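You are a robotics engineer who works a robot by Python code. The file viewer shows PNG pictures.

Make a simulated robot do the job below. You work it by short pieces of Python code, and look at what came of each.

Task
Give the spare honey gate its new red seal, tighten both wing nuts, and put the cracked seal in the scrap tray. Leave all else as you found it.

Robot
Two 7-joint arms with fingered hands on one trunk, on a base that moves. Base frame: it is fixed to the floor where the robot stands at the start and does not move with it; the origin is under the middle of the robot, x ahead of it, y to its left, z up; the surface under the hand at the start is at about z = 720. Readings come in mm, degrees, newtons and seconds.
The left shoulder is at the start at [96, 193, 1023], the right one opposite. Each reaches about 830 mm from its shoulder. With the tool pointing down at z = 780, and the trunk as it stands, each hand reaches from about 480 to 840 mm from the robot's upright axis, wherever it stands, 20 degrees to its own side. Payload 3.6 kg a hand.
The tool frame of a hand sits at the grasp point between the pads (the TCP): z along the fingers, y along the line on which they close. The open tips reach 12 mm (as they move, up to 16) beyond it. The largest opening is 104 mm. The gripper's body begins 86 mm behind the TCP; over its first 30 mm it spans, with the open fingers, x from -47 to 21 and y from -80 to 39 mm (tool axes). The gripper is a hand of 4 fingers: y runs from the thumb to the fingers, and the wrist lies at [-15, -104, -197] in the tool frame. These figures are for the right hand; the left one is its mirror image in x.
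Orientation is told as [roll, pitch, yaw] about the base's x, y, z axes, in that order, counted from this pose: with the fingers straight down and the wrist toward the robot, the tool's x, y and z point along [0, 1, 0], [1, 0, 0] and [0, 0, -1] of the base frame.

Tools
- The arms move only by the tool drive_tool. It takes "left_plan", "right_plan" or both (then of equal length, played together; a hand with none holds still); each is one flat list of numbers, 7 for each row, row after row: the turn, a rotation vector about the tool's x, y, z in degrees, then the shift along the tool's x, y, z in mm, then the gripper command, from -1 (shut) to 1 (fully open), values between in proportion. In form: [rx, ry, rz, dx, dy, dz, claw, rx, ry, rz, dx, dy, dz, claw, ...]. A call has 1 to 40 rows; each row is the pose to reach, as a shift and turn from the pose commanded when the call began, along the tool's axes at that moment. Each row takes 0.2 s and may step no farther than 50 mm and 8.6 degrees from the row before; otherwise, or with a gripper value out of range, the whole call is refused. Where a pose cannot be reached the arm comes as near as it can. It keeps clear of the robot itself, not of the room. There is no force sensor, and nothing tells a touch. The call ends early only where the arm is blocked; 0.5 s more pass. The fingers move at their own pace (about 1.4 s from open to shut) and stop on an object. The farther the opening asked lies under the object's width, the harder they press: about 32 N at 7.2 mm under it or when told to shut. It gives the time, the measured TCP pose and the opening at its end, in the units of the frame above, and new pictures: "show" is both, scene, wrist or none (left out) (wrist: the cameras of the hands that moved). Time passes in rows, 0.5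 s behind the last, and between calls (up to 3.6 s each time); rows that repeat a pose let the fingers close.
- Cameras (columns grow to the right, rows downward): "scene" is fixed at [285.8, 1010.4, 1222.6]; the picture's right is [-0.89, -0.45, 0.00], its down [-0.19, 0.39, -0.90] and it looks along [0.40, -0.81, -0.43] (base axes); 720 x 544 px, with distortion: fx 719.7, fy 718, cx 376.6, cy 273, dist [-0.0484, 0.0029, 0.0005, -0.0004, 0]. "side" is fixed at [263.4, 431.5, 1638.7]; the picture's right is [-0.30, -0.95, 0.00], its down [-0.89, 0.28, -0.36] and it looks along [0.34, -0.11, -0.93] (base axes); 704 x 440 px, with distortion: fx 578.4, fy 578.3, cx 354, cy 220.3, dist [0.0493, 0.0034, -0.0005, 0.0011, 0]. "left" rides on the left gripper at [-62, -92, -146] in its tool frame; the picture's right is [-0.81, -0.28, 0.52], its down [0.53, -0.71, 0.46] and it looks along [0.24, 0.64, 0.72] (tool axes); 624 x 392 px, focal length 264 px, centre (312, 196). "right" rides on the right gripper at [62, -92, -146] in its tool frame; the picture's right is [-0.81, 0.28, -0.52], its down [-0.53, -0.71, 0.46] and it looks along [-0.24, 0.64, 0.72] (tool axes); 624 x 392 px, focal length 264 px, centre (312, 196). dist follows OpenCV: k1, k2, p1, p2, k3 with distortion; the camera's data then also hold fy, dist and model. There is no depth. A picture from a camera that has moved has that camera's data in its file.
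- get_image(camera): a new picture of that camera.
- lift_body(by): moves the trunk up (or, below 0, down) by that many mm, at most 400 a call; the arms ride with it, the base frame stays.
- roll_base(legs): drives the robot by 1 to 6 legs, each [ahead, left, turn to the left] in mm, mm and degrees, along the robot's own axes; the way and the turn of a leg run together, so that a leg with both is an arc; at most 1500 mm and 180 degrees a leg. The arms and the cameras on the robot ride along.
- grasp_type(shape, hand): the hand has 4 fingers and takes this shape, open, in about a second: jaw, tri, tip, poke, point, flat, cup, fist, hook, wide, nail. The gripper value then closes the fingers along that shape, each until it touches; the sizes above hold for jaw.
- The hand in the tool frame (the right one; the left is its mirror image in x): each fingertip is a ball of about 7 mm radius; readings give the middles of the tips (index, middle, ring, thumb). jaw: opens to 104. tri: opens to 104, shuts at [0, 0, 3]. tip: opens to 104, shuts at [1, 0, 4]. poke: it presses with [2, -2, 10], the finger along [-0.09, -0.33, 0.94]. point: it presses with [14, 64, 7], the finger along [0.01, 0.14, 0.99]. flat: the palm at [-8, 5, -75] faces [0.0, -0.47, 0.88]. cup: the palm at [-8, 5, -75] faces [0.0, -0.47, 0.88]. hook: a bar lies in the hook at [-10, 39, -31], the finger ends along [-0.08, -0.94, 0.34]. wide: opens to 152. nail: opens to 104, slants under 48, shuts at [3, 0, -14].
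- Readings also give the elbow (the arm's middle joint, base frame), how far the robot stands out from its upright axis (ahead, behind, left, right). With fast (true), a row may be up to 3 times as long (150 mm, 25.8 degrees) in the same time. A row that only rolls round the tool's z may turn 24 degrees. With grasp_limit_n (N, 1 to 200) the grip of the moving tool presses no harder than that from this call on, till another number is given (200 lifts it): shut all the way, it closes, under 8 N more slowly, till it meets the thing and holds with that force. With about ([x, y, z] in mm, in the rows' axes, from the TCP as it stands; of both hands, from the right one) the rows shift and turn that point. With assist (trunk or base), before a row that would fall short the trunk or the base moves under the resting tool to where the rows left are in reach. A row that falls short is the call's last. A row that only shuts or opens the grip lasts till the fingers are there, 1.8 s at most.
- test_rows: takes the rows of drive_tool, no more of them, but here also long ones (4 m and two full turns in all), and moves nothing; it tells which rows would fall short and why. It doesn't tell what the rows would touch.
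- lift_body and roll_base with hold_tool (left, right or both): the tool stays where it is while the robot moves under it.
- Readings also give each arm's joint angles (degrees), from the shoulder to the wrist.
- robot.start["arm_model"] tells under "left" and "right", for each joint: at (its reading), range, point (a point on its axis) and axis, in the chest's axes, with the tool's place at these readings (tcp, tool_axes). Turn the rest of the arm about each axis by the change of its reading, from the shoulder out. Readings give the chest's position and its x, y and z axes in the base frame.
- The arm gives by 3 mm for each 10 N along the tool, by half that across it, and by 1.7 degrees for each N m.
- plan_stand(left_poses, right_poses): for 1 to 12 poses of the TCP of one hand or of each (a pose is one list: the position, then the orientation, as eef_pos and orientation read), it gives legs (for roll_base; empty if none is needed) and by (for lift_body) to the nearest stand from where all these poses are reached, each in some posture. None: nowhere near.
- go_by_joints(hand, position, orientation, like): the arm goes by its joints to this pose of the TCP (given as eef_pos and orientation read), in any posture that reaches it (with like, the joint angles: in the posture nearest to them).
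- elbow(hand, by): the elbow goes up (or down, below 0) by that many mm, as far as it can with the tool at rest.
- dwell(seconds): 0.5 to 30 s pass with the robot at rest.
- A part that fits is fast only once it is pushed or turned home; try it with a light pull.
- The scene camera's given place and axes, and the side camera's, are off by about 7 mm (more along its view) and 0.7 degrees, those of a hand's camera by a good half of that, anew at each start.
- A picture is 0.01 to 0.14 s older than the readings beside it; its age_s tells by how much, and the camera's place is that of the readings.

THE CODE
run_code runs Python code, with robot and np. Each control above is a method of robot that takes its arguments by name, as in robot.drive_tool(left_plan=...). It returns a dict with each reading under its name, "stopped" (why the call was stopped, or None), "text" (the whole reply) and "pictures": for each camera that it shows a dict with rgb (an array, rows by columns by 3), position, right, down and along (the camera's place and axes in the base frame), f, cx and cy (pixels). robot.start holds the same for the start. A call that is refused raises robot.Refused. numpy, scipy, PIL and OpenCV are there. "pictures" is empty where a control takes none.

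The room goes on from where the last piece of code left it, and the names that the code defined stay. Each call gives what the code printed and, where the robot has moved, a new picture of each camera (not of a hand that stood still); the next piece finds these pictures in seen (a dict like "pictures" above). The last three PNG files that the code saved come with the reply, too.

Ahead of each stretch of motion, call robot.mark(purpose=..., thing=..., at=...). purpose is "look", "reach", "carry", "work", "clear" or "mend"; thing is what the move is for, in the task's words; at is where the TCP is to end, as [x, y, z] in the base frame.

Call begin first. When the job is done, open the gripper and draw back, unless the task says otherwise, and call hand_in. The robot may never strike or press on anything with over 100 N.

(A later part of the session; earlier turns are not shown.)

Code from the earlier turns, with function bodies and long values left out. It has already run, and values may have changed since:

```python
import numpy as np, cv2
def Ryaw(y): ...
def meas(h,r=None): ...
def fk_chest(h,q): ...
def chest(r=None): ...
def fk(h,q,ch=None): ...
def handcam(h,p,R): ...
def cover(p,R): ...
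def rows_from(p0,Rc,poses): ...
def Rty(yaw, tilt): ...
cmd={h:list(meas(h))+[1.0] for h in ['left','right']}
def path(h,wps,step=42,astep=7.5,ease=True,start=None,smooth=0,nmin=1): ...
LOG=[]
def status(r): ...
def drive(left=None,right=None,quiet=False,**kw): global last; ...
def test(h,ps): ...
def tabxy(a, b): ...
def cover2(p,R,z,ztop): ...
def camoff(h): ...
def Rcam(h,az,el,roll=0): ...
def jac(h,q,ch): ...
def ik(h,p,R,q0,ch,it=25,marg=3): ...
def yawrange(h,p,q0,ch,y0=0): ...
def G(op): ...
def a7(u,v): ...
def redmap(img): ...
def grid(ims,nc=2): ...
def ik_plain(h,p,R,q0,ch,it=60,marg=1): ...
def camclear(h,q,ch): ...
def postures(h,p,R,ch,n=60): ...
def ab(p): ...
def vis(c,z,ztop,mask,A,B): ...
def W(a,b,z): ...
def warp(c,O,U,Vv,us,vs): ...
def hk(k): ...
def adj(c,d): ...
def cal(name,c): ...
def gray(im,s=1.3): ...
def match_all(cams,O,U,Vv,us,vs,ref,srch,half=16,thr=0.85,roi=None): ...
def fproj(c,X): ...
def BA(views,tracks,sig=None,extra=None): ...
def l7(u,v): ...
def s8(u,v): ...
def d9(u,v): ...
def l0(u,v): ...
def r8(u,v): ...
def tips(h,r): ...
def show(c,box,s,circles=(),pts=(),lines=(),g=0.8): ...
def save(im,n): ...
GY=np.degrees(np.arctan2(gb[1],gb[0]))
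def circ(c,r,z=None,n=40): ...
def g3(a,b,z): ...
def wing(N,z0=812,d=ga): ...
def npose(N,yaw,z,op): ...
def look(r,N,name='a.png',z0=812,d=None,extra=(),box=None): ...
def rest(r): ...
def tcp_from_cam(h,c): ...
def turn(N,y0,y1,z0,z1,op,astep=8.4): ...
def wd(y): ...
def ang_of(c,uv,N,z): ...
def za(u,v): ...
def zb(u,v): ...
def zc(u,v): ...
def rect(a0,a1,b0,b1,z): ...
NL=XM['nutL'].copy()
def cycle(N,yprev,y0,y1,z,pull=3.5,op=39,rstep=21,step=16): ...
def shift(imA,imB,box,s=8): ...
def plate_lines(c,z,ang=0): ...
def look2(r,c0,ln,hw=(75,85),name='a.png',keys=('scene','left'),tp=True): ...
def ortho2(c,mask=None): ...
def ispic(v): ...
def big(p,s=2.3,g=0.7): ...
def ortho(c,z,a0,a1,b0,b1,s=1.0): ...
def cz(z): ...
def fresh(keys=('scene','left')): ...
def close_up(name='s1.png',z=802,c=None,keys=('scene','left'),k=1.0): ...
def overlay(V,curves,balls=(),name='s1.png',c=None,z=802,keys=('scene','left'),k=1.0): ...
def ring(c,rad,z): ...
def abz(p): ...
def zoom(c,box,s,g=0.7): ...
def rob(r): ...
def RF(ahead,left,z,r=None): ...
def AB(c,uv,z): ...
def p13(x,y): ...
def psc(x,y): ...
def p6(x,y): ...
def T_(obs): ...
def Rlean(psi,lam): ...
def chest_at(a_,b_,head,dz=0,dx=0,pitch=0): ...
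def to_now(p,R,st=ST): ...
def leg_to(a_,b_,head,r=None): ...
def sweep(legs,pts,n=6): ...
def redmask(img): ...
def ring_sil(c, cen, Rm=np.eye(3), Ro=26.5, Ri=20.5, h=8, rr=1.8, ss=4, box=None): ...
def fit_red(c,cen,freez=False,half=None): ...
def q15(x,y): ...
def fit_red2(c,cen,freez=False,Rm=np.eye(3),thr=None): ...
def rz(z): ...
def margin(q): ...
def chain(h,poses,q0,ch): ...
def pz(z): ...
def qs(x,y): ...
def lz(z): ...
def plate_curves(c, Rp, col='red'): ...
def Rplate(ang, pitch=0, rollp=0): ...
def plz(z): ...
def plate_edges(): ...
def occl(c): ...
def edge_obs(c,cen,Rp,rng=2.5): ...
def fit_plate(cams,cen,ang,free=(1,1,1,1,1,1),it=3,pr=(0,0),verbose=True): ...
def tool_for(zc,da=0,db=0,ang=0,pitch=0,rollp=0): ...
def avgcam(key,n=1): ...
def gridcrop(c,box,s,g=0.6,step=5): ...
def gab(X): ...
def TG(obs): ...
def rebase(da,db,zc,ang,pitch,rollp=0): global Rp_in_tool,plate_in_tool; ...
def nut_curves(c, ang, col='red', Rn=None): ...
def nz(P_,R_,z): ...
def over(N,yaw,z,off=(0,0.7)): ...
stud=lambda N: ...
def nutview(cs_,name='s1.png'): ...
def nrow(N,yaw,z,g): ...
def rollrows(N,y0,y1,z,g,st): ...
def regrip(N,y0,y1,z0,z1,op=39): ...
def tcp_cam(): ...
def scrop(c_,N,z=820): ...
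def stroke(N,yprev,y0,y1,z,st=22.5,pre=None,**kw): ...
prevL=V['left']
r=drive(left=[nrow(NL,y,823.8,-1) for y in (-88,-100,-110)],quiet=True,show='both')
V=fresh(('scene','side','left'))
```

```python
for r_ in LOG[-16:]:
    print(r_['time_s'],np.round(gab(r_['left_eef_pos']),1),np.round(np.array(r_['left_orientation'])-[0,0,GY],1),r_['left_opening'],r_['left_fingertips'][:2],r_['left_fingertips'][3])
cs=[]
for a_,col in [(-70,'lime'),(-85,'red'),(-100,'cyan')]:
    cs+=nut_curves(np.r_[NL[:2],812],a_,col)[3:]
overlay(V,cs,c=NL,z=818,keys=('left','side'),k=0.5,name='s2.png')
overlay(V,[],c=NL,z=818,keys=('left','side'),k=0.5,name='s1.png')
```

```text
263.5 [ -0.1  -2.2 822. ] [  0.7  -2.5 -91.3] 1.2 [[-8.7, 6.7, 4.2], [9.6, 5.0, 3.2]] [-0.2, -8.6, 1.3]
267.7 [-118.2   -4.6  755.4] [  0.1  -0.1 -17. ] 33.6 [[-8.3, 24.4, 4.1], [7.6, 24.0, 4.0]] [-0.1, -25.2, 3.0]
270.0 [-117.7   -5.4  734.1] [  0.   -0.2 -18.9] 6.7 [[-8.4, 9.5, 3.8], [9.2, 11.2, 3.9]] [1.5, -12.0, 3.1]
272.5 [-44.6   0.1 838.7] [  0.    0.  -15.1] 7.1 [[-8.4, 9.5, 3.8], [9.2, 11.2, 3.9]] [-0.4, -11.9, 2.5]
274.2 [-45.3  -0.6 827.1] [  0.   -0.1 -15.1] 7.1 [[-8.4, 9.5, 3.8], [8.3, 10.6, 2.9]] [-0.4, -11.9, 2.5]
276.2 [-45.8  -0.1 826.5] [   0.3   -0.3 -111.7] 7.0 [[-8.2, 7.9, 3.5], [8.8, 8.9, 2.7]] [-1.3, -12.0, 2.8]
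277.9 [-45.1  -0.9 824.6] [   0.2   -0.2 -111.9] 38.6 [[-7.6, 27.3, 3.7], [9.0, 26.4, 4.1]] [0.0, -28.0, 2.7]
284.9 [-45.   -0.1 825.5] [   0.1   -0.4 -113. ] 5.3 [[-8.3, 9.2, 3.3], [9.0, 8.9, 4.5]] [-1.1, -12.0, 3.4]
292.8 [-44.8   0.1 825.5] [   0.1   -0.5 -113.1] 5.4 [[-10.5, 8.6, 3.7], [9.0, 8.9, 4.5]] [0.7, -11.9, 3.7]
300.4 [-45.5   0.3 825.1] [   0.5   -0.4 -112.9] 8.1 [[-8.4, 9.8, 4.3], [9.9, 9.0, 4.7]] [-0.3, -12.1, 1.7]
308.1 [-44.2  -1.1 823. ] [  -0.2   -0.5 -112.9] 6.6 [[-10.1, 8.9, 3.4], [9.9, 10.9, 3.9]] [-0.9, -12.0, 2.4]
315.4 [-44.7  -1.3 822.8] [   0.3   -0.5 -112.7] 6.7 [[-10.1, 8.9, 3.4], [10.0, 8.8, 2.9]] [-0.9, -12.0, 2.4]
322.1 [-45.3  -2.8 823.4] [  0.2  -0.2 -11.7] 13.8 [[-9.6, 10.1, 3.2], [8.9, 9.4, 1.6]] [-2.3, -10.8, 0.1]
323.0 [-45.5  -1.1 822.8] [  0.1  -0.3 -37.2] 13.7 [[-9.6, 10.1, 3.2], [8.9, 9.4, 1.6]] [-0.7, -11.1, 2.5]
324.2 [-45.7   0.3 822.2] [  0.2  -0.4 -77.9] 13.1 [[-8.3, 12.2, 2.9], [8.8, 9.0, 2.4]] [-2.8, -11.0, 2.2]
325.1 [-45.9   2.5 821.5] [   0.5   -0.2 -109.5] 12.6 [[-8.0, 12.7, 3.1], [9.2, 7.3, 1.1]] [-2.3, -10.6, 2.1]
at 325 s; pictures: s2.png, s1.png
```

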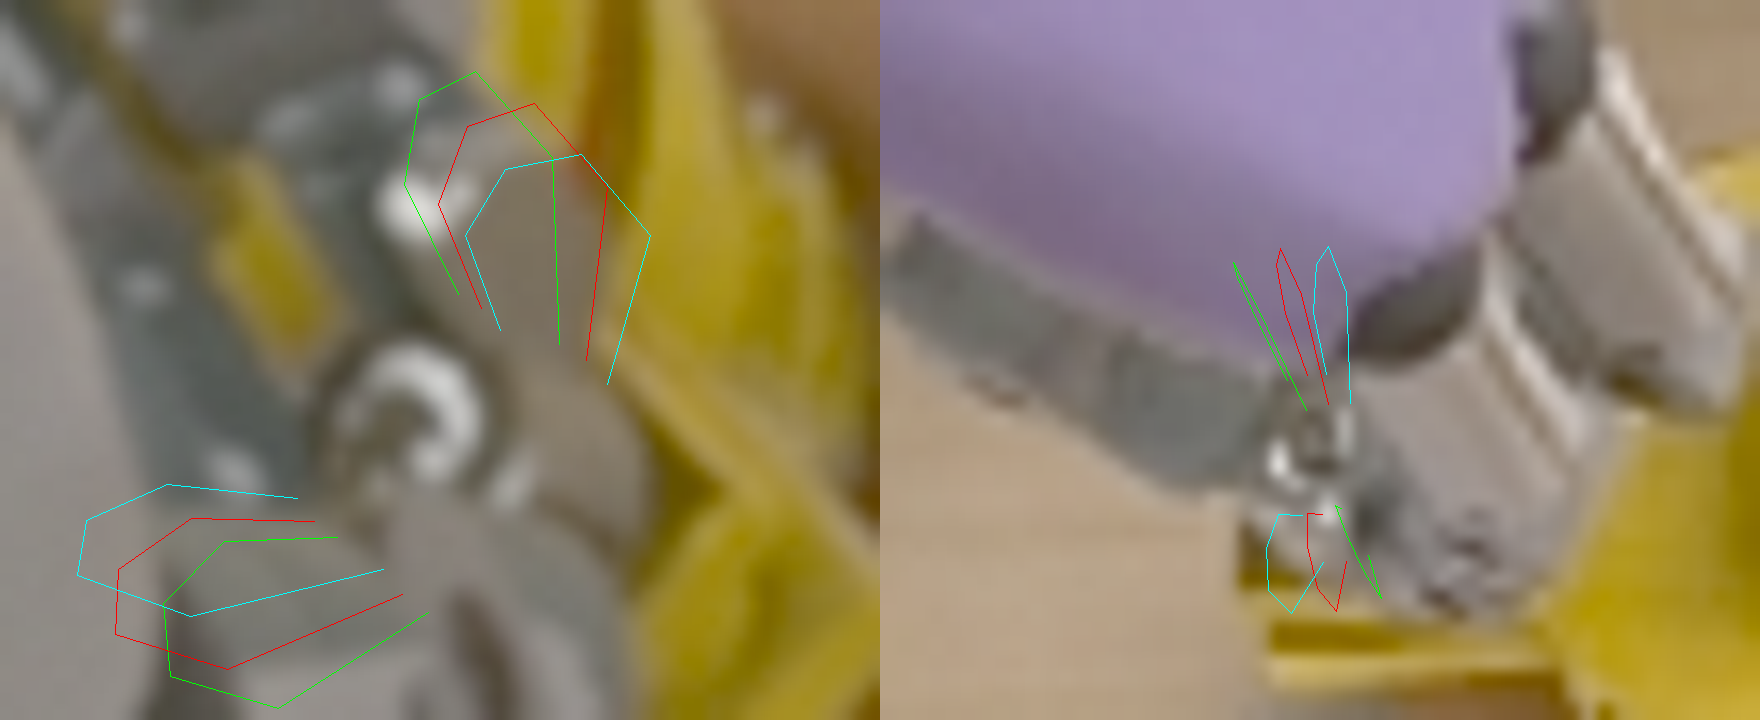

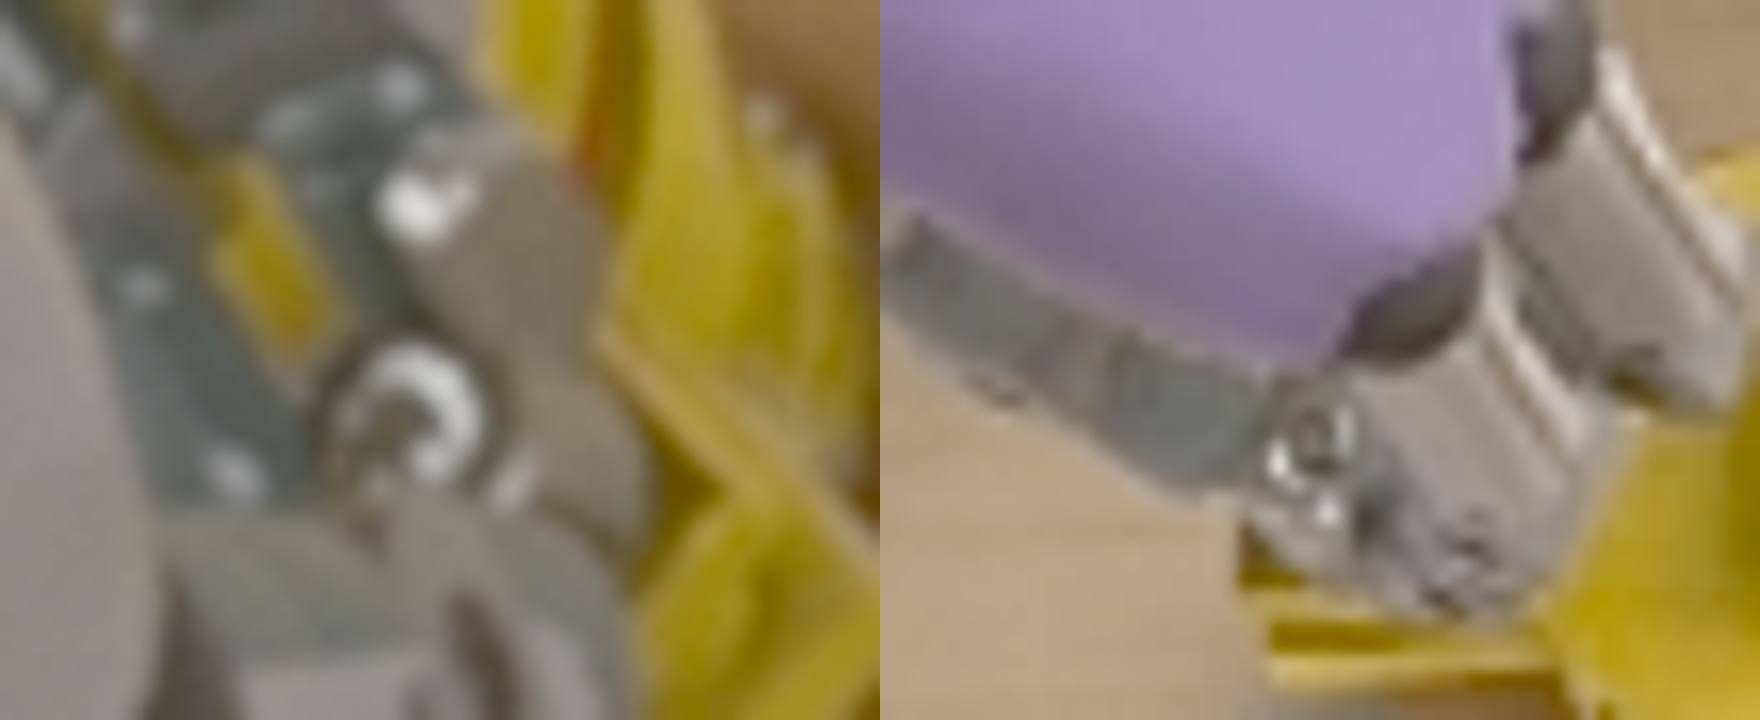

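```python
Vp=V
r=drive(left=[nrow(NL,y,823.6,-1) for y in (-117,-123)],quiet=True,show='both')
print(r['left_opening'],r['left_orientation'],r['left_eef_pos'],gab(r['left_eef_pos']),r['left_fingertips'],r['time_s'])
V=fresh(('scene','side','left'))
overlay(V,cs,c=NL,z=818,keys=('left','side'),k=0.5,name='s2.png')
overlay(V,cs,c=NL,z=818,keys=('scene',),k=0.5,name='s3.png')
nutview([Vp['left'],V['left']],'s1.png')
```

```text
12.4 [0.6, -0.2, -135.2] [629.8, 521.5, 822.0] [-44.2   2.1 822. ] [[-6.8, 12.8, 3.0], [8.7, 5.5, 1.0], [24.7, -4.2, -65.5], [-3.0, -10.9, 1.3]] 325.9
at 326 s; pictures: scene, left, side, s2.png, s3.png, s1.png
```

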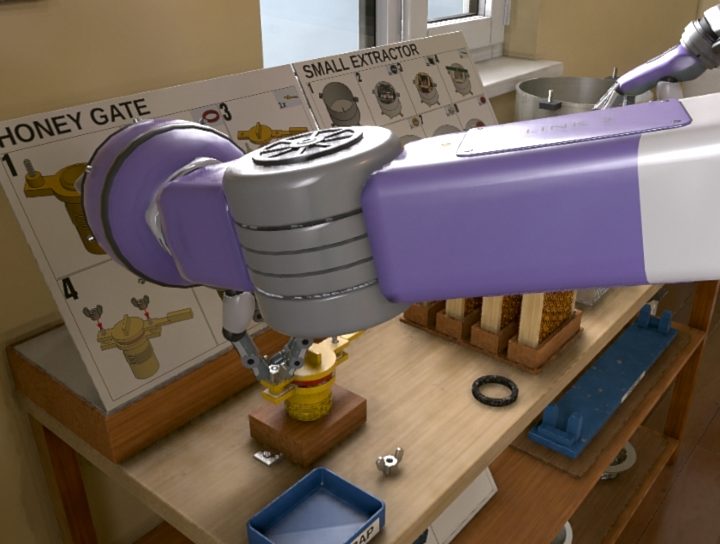

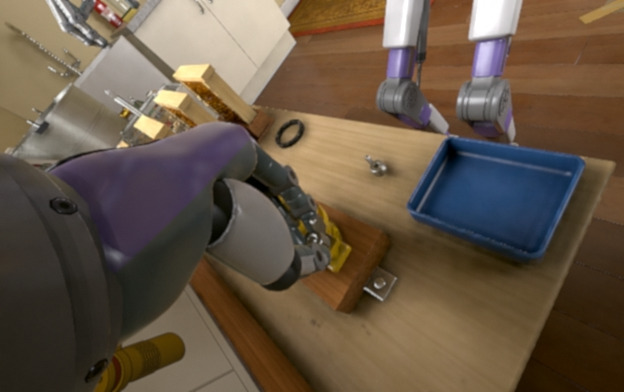

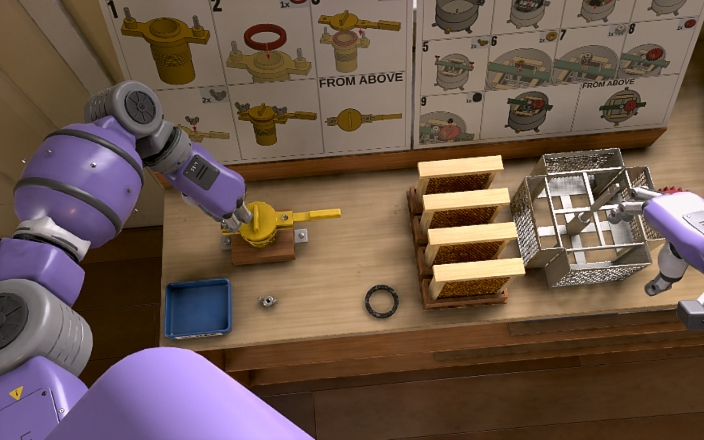

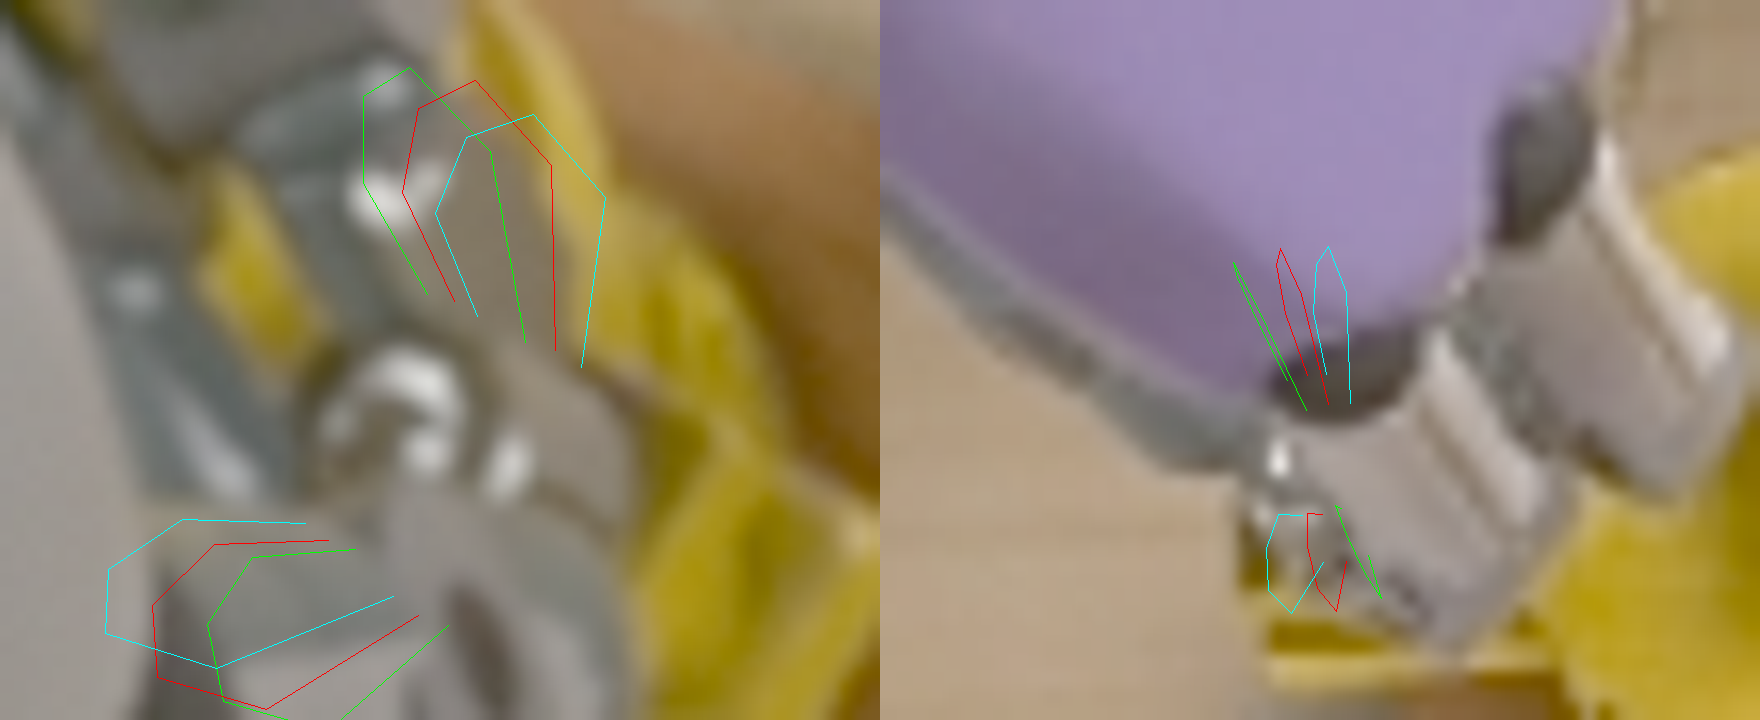

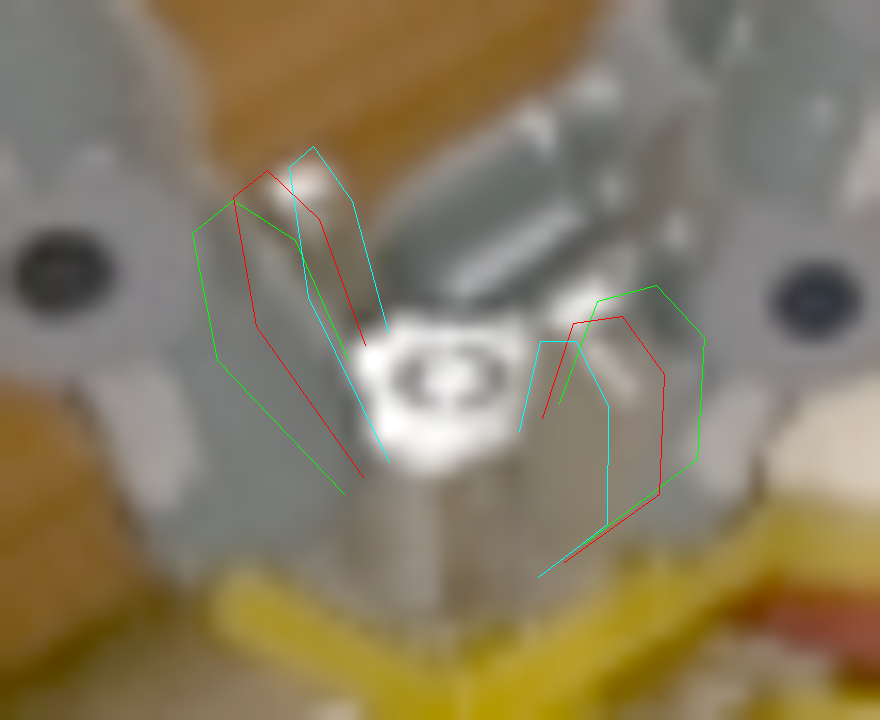

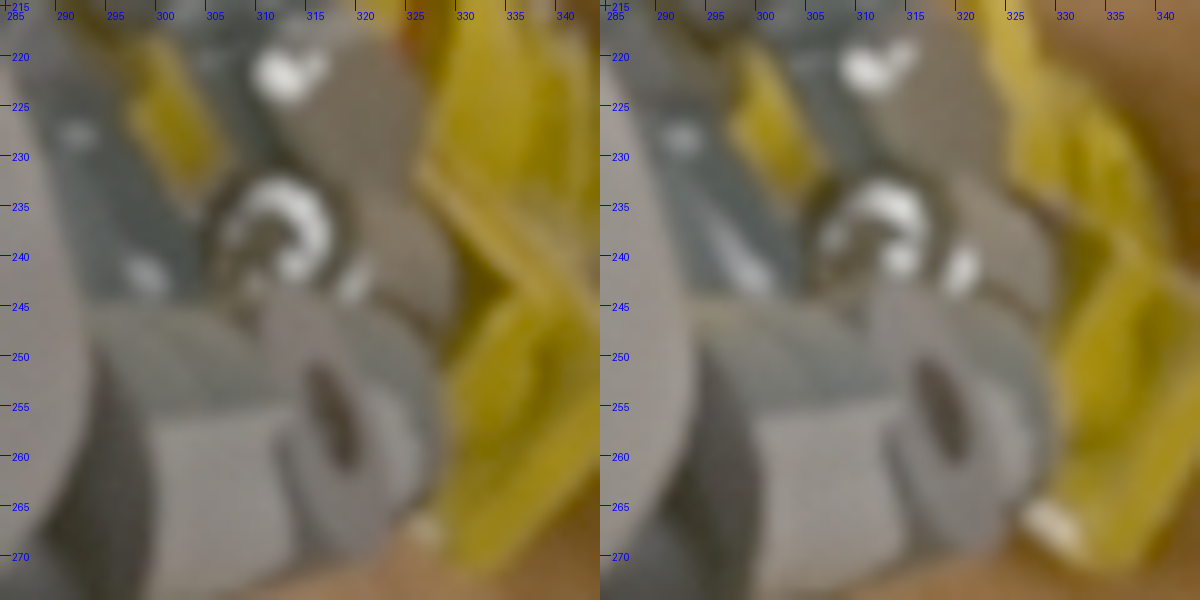

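```python
rows=[nrow(NL,-123,824.4,G(39))]+rollrows(NL,-123,80,824.8,G(39),23.5)
print(test('left',rows))
r=drive(left=rows,quiet=True,show='both')
print(r['left_opening'],r['left_orientation'],r['left_eef_pos'],gab(r['left_eef_pos']),r['left_fingertips'],r['time_s'])
V=fresh(('scene','side','left'))
cs=[]
for a_,col in [(-80,'lime'),(-95,'red'),(-110,'cyan')]:
    cs+=nut_curves(np.r_[NL[:2],812],a_,col)[3:]
overlay(V,cs,c=NL,z=818,keys=('left','side'),k=0.5,name='s2.png')
overlay(V,cs,c=NL,z=818,keys=('scene',),k=0.5,name='s3.png')
V_nl1=V
```

```text
left hand would fall short: row 10, 11 (row 10: joint 6, 7 at its end (1 is at the shoulder); short by 2.0 mm and 93.0 degrees; another posture of the arm reaches the last pose; with assist the robot looks for a place from which the rows are in reach)
39.5 [0.0, 0.2, 67.5] [627.7, 520.8, 822.1] [-43.1   0.2 822.1] [[-8.5, 27.2, 4.3], [7.6, 27.2, 4.0], [25.0, -6.9, -55.0], [0.2, -27.8, 3.5]] 329.8
at 330 s; pictures: scene, left, side, s2.png, s3.png
```

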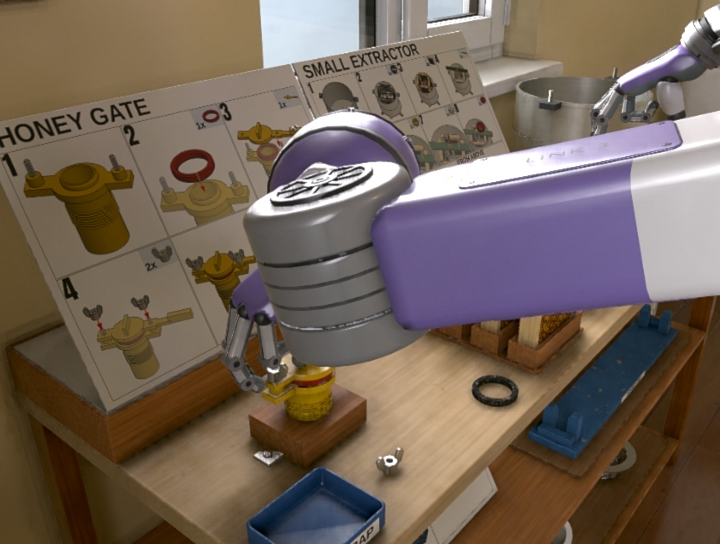

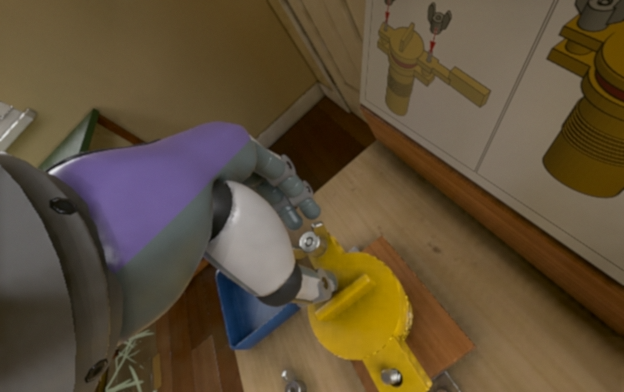

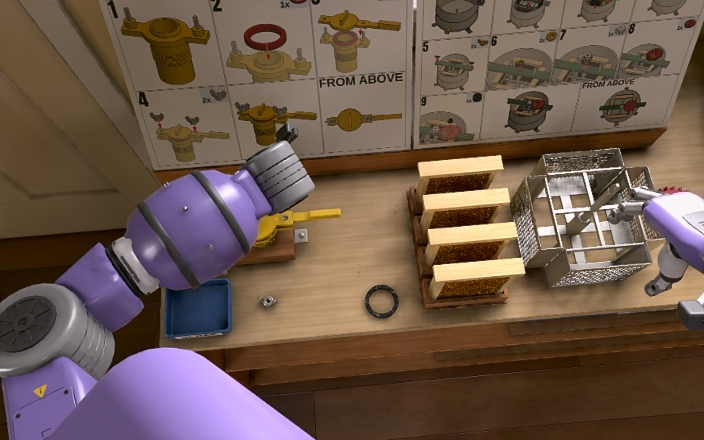

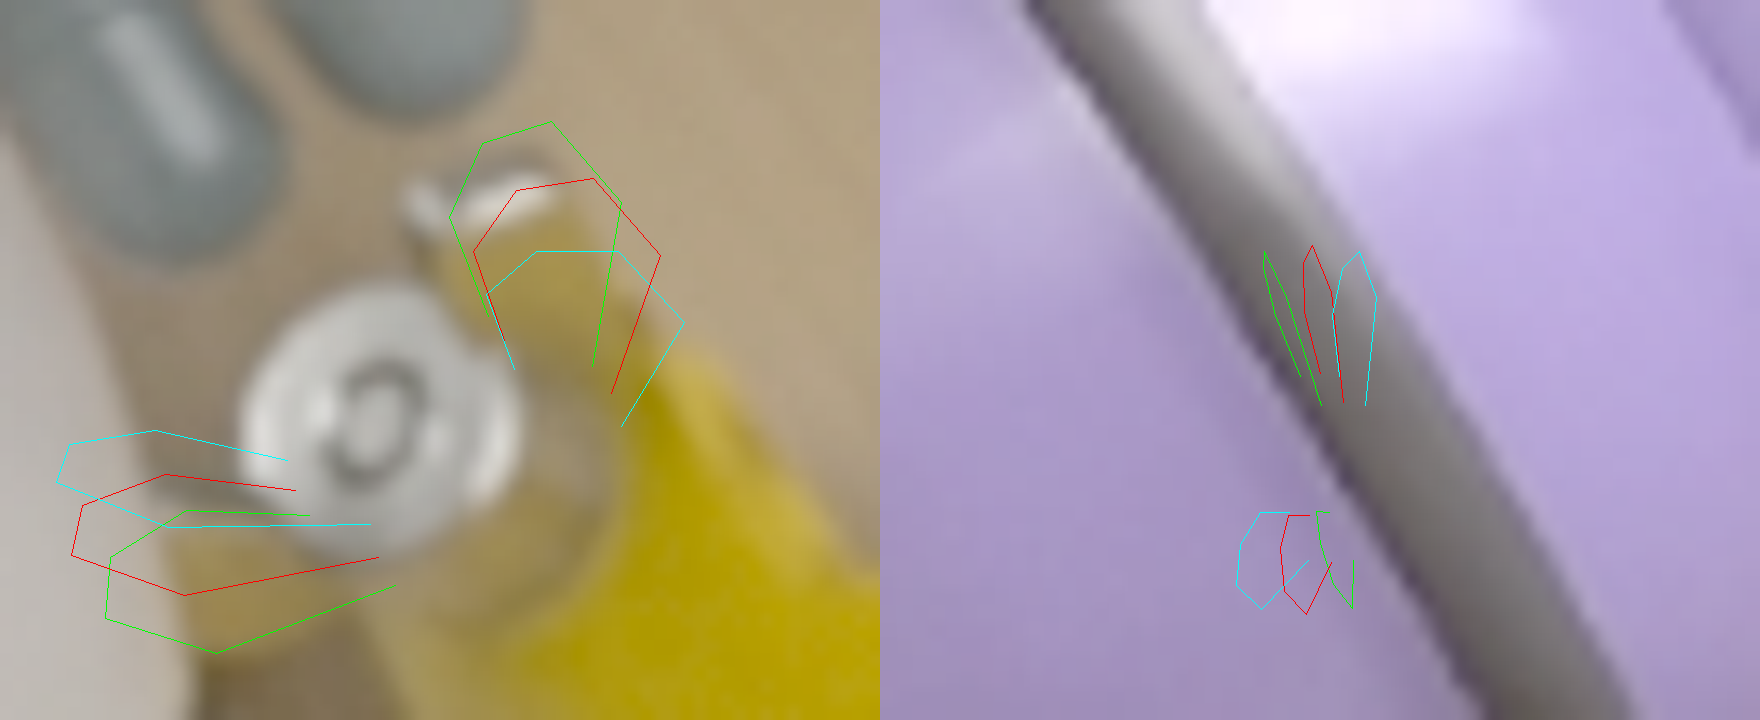

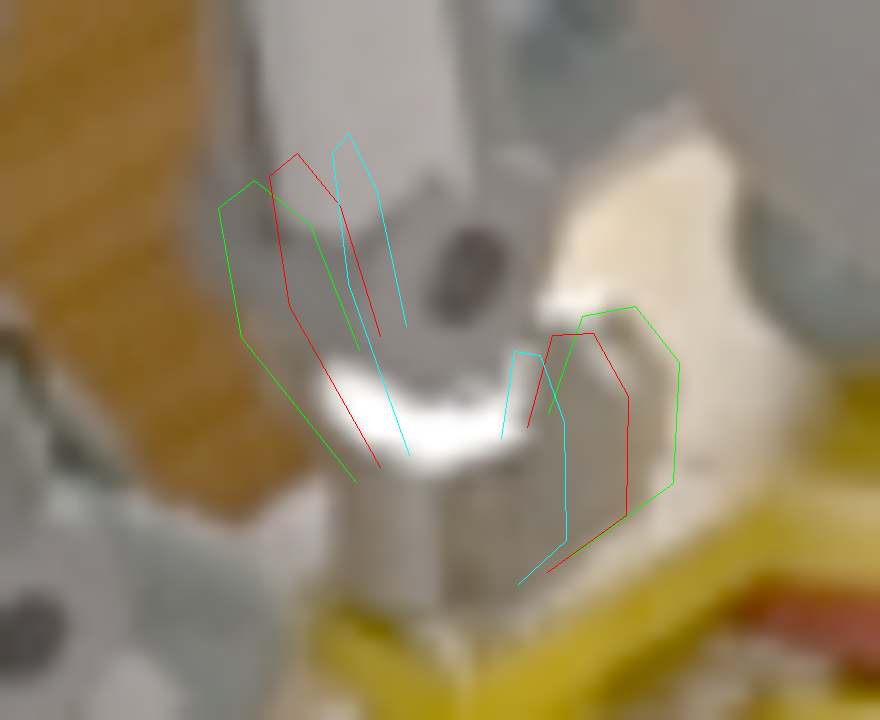

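```python
print(r['text'])
rows=[nrow(NL,80,824.8,G(24)),nrow(NL,80,824.8,-1)]+rollrows(NL,80,20,824.8,-1,15)
print(test('left',rows))
```

```text
time_s: 329.8
left_eef_pos: [627.7, 520.8, 822.1]
left_orientation: [0.0, 0.2, 67.5]
left_opening: 39.5
left_shape: tri
left_fingertips: [[-8.5, 27.2, 4.3], [7.6, 27.2, 4.0], [25.0, -6.9, -55.0], [0.2, -27.8, 3.5]]
left_joint angles: [101.4, 27.9, -84.4, 87.9, 47.8, -112.9, 133.7]
left_elbow: [449.3, 690.6, 1049.5]
right_eef_pos: [376.5, 32.8, 949.4]
right_orientation: [-0.2, 0.0, -5.7]
right_opening: 82.9
right_shape: tri
right_fingertips: [[9.6, 46.5, 5.0], [-7.2, 46.5, 3.9], [-24.6, -7.4, -55.6], [-1.3, -48.3, 3.0]]
right_joint angles: [116.4, 101.8, -85.0, 134.5, 72.2, -58.2, 33.0]
right_elbow: [-4.7, -52.0, 1143.9]
left joints allow a turn about the tool's z of: [270.0, -50.0]
trunk travel left (down, up): [-372.0, 164.0]
robot x, y, heading: [49.5, 450.6, -10.7]
stands out: [611.0, 267.0, 380.0, 569.0]
chest position: [106.3, 439.8, 1149.1]
chest axes: [[0.8484, -0.163, -0.5036], [0.1887, 0.982, -0.0001], [0.4946, -0.0949, 0.8639]]
every row is in reach
at 330 s; pictures: scene, side
```

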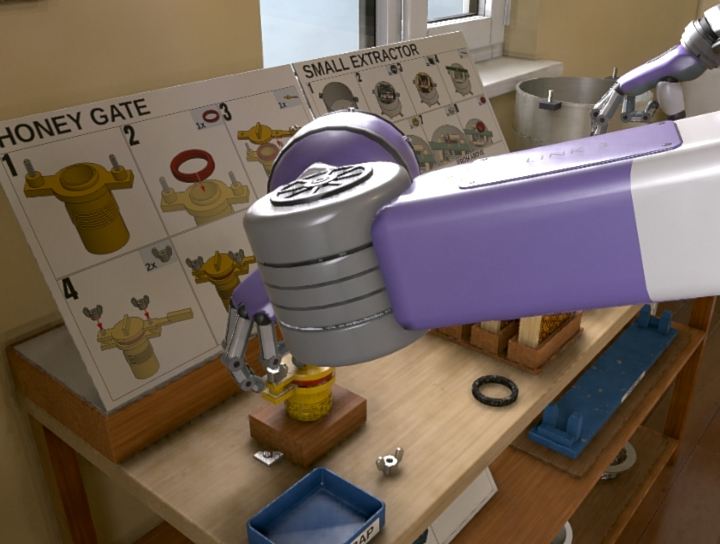

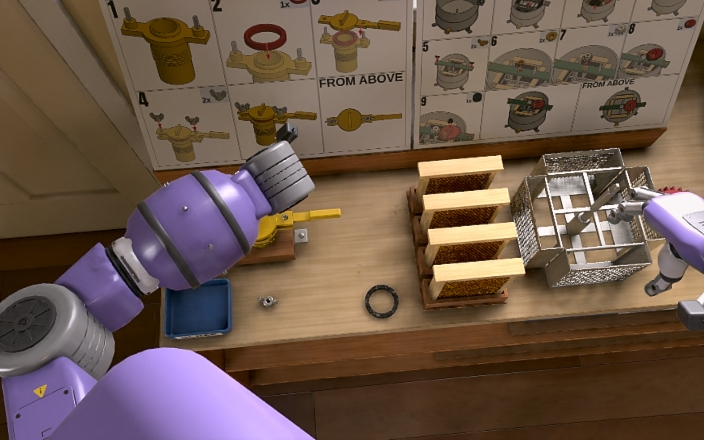

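```python
cmd['left'][0]=np.array(r['left_eef_pos'],float)
def nrowo(N,yaw,z,g,off=(0,0)):
    p,R_=over(N,yaw,z,off); return (p,R_,g)
OFF=(-1.5,0)
robot.mark(purpose='work',thing='left wing nut',at=[NL[0],NL[1],824.8])
rows=[nrowo(NL,80,824.8,G(24),OFF),nrowo(NL,80,824.8,-1,OFF)]+[nrowo(NL,y,824.8,-1,OFF) for y in (74,66,58,50,42,35)]
r=drive(left=rows,quiet=True,show='both',grasp_limit_n=22)
print(r['left_opening'],r['left_orientation'],r['left_eef_pos'],gab(r['left_eef_pos']),gab(cmd['left'][0]),r['left_fingertips'],r['time_s'])
V=fresh(('scene','side','left'))
def wingfan(N,angs,zb=812):
    cs=[]
    for a_,col in zip(angs,['lime','red','cyan','yellow']):
        cs+=nut_curves(np.r_[N[:2],zb],a_,col)[3:]
    return cs
overlay(V,wingfan(NL,(90,70,50)),c=NL,z=818,keys=('left','scene'),k=0.5,name='s2.png')
```

```text
2.3 [0.2, -0.1, 23.3] [626.5, 527.0, 828.1] [-48.9  -2.3 828.1] [-42.7   0.8 824.8] [[-11.5, 11.0, 4.9], [10.3, 0.1, -1.2], [24.9, -5.0, -66.0], [-4.5, -4.8, 0.0]] 332.8
at 333 s; pictures: scene, left, side, s2.png
```

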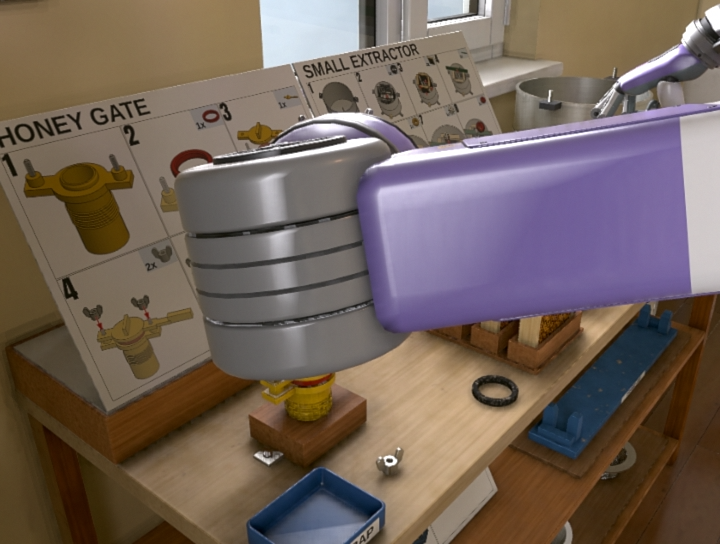

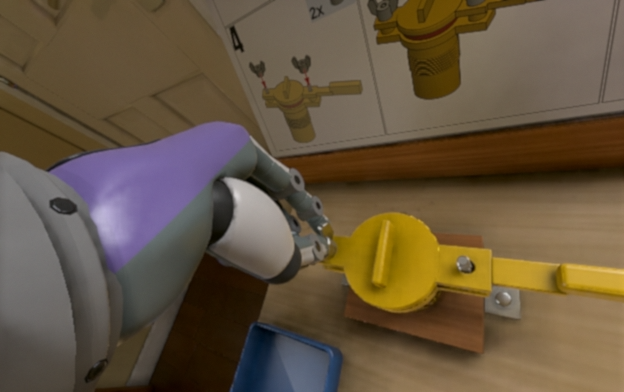

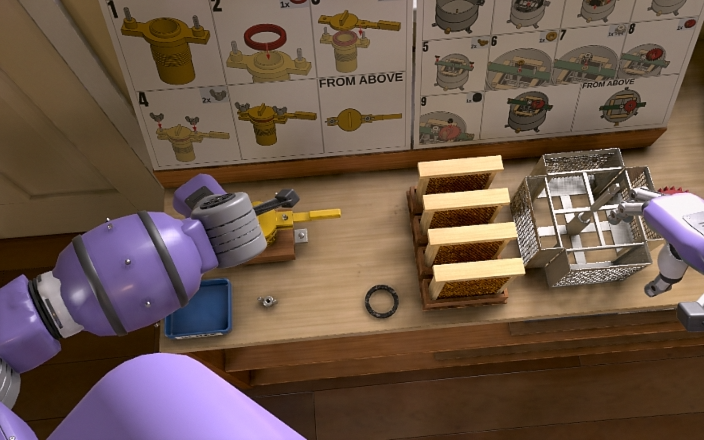

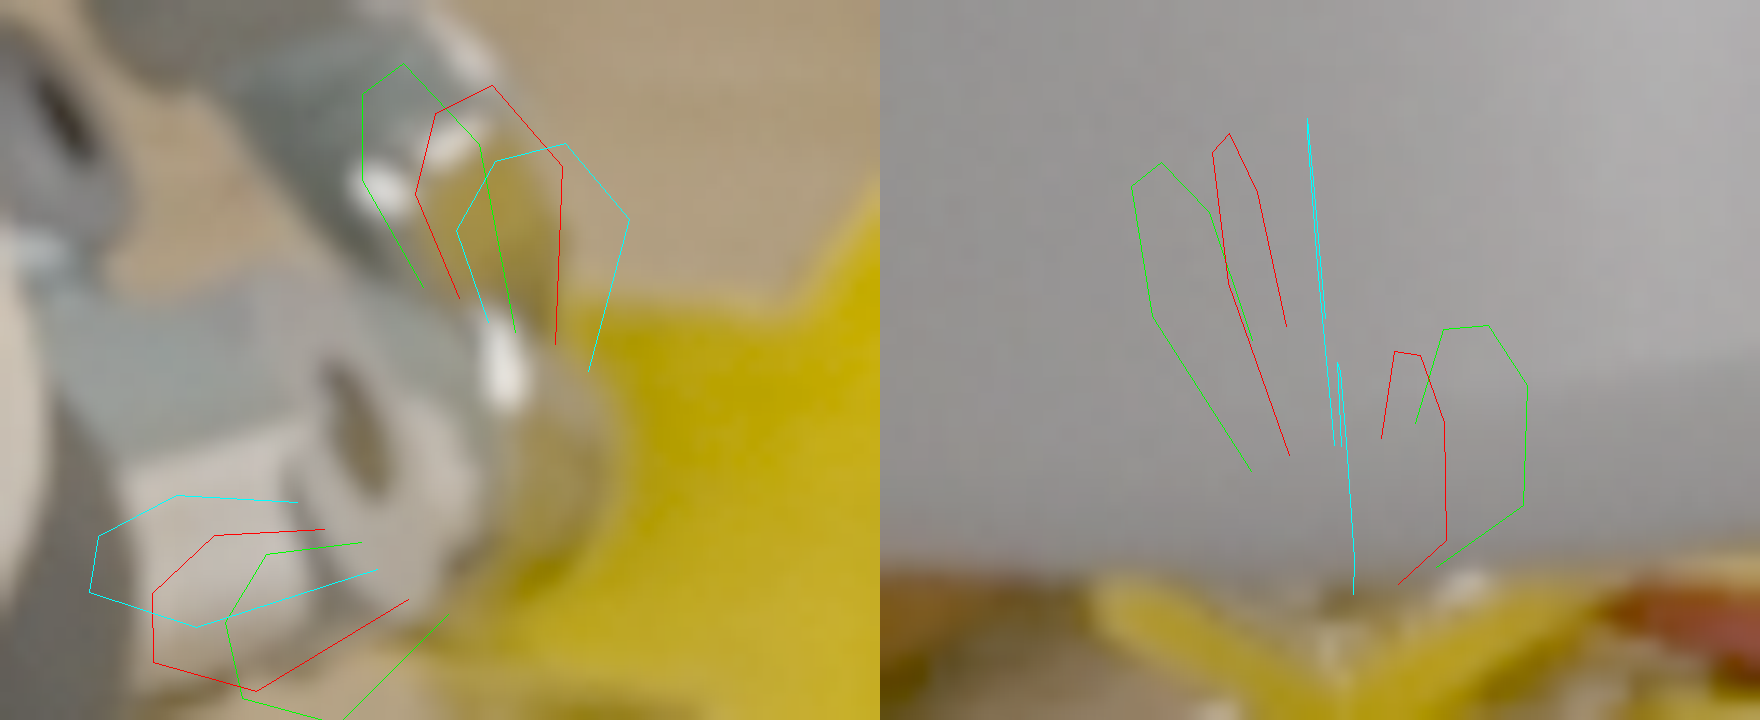

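```python
robot.mark(purpose='clear',thing='left wing nut',at=[NL[0],NL[1],826])
rows=[nrowo(NL,43,825,-1,(-0.7,0)),nrowo(NL,50,825.3,G(14),(0,0)),nrowo(NL,50,825.3,G(39),(0,0))]
r=drive(left=rows,quiet=True,show='both')
print(r['left_opening'],r['left_orientation'],r['left_eef_pos'],gab(r['left_eef_pos']),gab(cmd['left'][0]),r['left_fingertips'],r['time_s'])
V=fresh(('scene','side','left'))
overlay(V,wingfan(NL,(90,70,50)),c=NL,z=818,keys=('left','scene'),k=0.5,name='s2.png')
overlay(V,[],c=NL,z=818,keys=('left','side'),k=0.8,name='s1.png')
V_nl2=V
```

```text
39.1 [0.1, 0.2, 37.6] [625.8, 522.2, 825.9] [-44.1  -1.9 825.9] [-44.   -0.1 825.3] [[-9.3, 26.8, 4.0], [8.9, 25.2, 4.3], [25.2, -7.3, -56.9], [-0.4, -28.4, 2.6]] 334.6
at 335 s; pictures: scene, left, side, s2.png, s1.png
```

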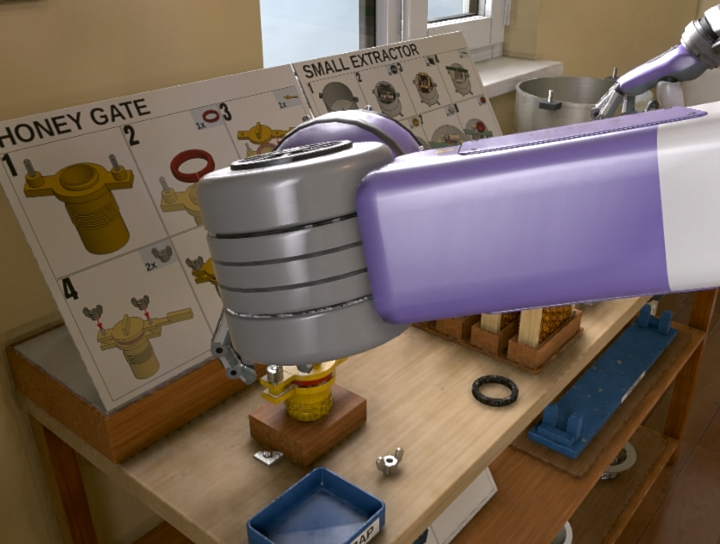

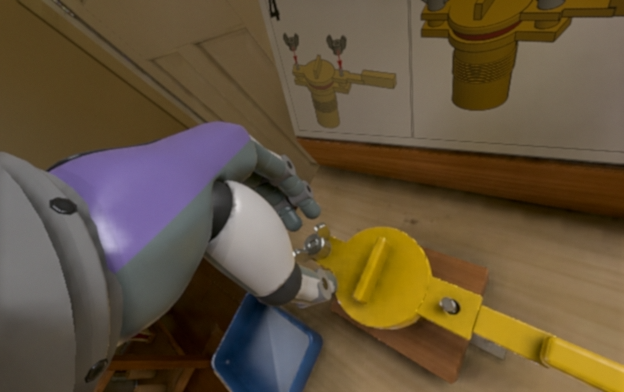

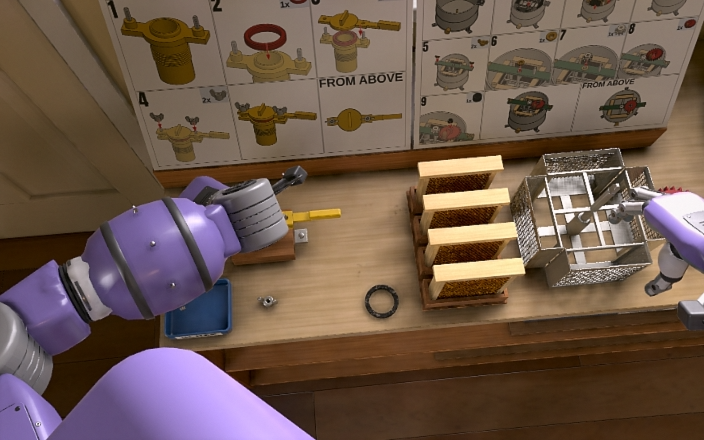

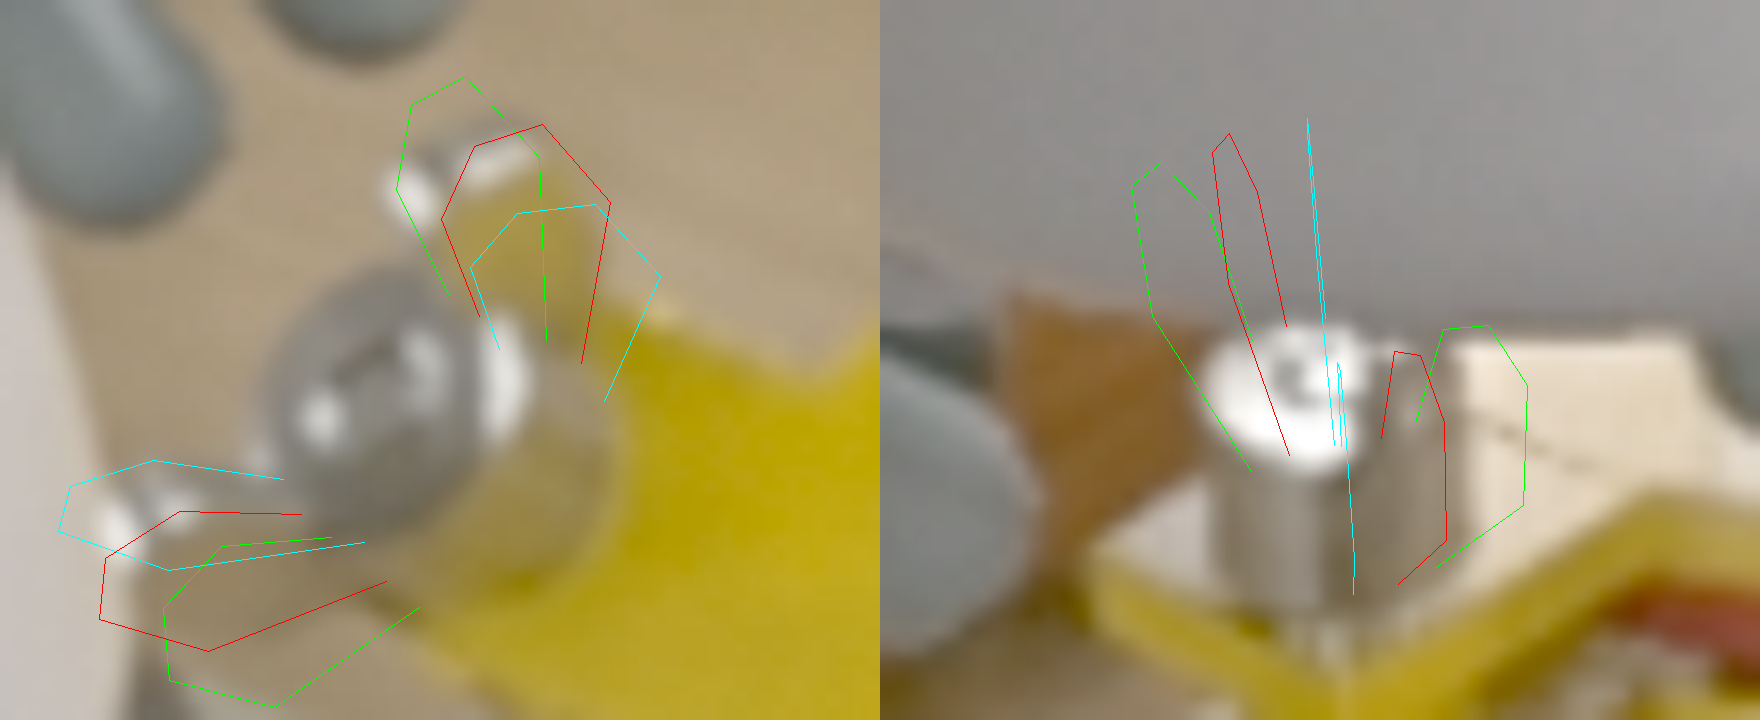

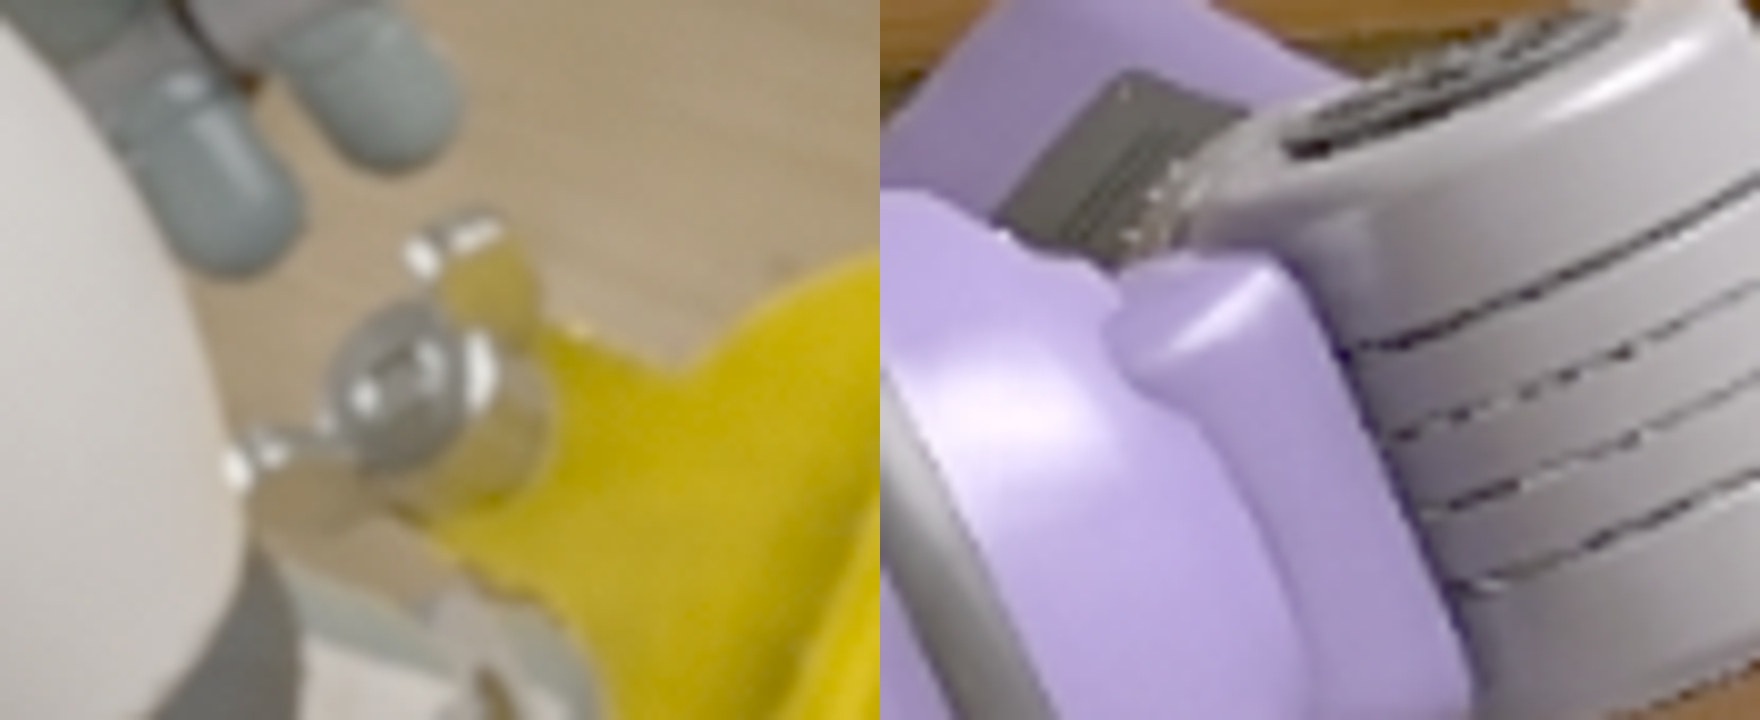

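```python
cmd['left'][0]=np.array(r['left_eef_pos'],float)
OFF=(4.0,0)
robot.mark(purpose='work',thing='left wing nut',at=[NL[0],NL[1],823.6])
rows=[nrowo(NL,44,823.6,G(30),OFF),nrowo(NL,44,823.6,-1,OFF)]+[nrowo(NL,y,823.6,-1,OFF) for y in (38,30,22,15)]
print(test('left',rows))
r=drive(left=rows,quiet=True,show='both',grasp_limit_n=18)
def rep(r): print('open',r['left_opening'],'ori',np.round(np.array(r['left_orientation'])-[0,0,GY],1),'tcp',gab(r['left_eef_pos']),'cmd',gab(cmd['left'][0]),[r['left_fingertips'][i] for i in (0,1,3)],r['time_s'],r['stopped'])
rep(r)
V=fresh(('scene','side','left'))
overlay(V,wingfan(NL,(70,55,40)),c=NL,z=818,keys=('left','side'),k=0.5,name='s2.png')
```

```text
every row is in reach
open 8.9 ori [ 0.  -0.1 15.4] tcp [-50.   -0.7 823.4] cmd [-47.8  -1.1 823.6] [[-7.1, 12.5, 3.5], [9.3, -0.2, -0.1], [-3.9, -15.7, 3.0]] 337.3 None
at 337 s; pictures: scene, left, side, s2.png
```

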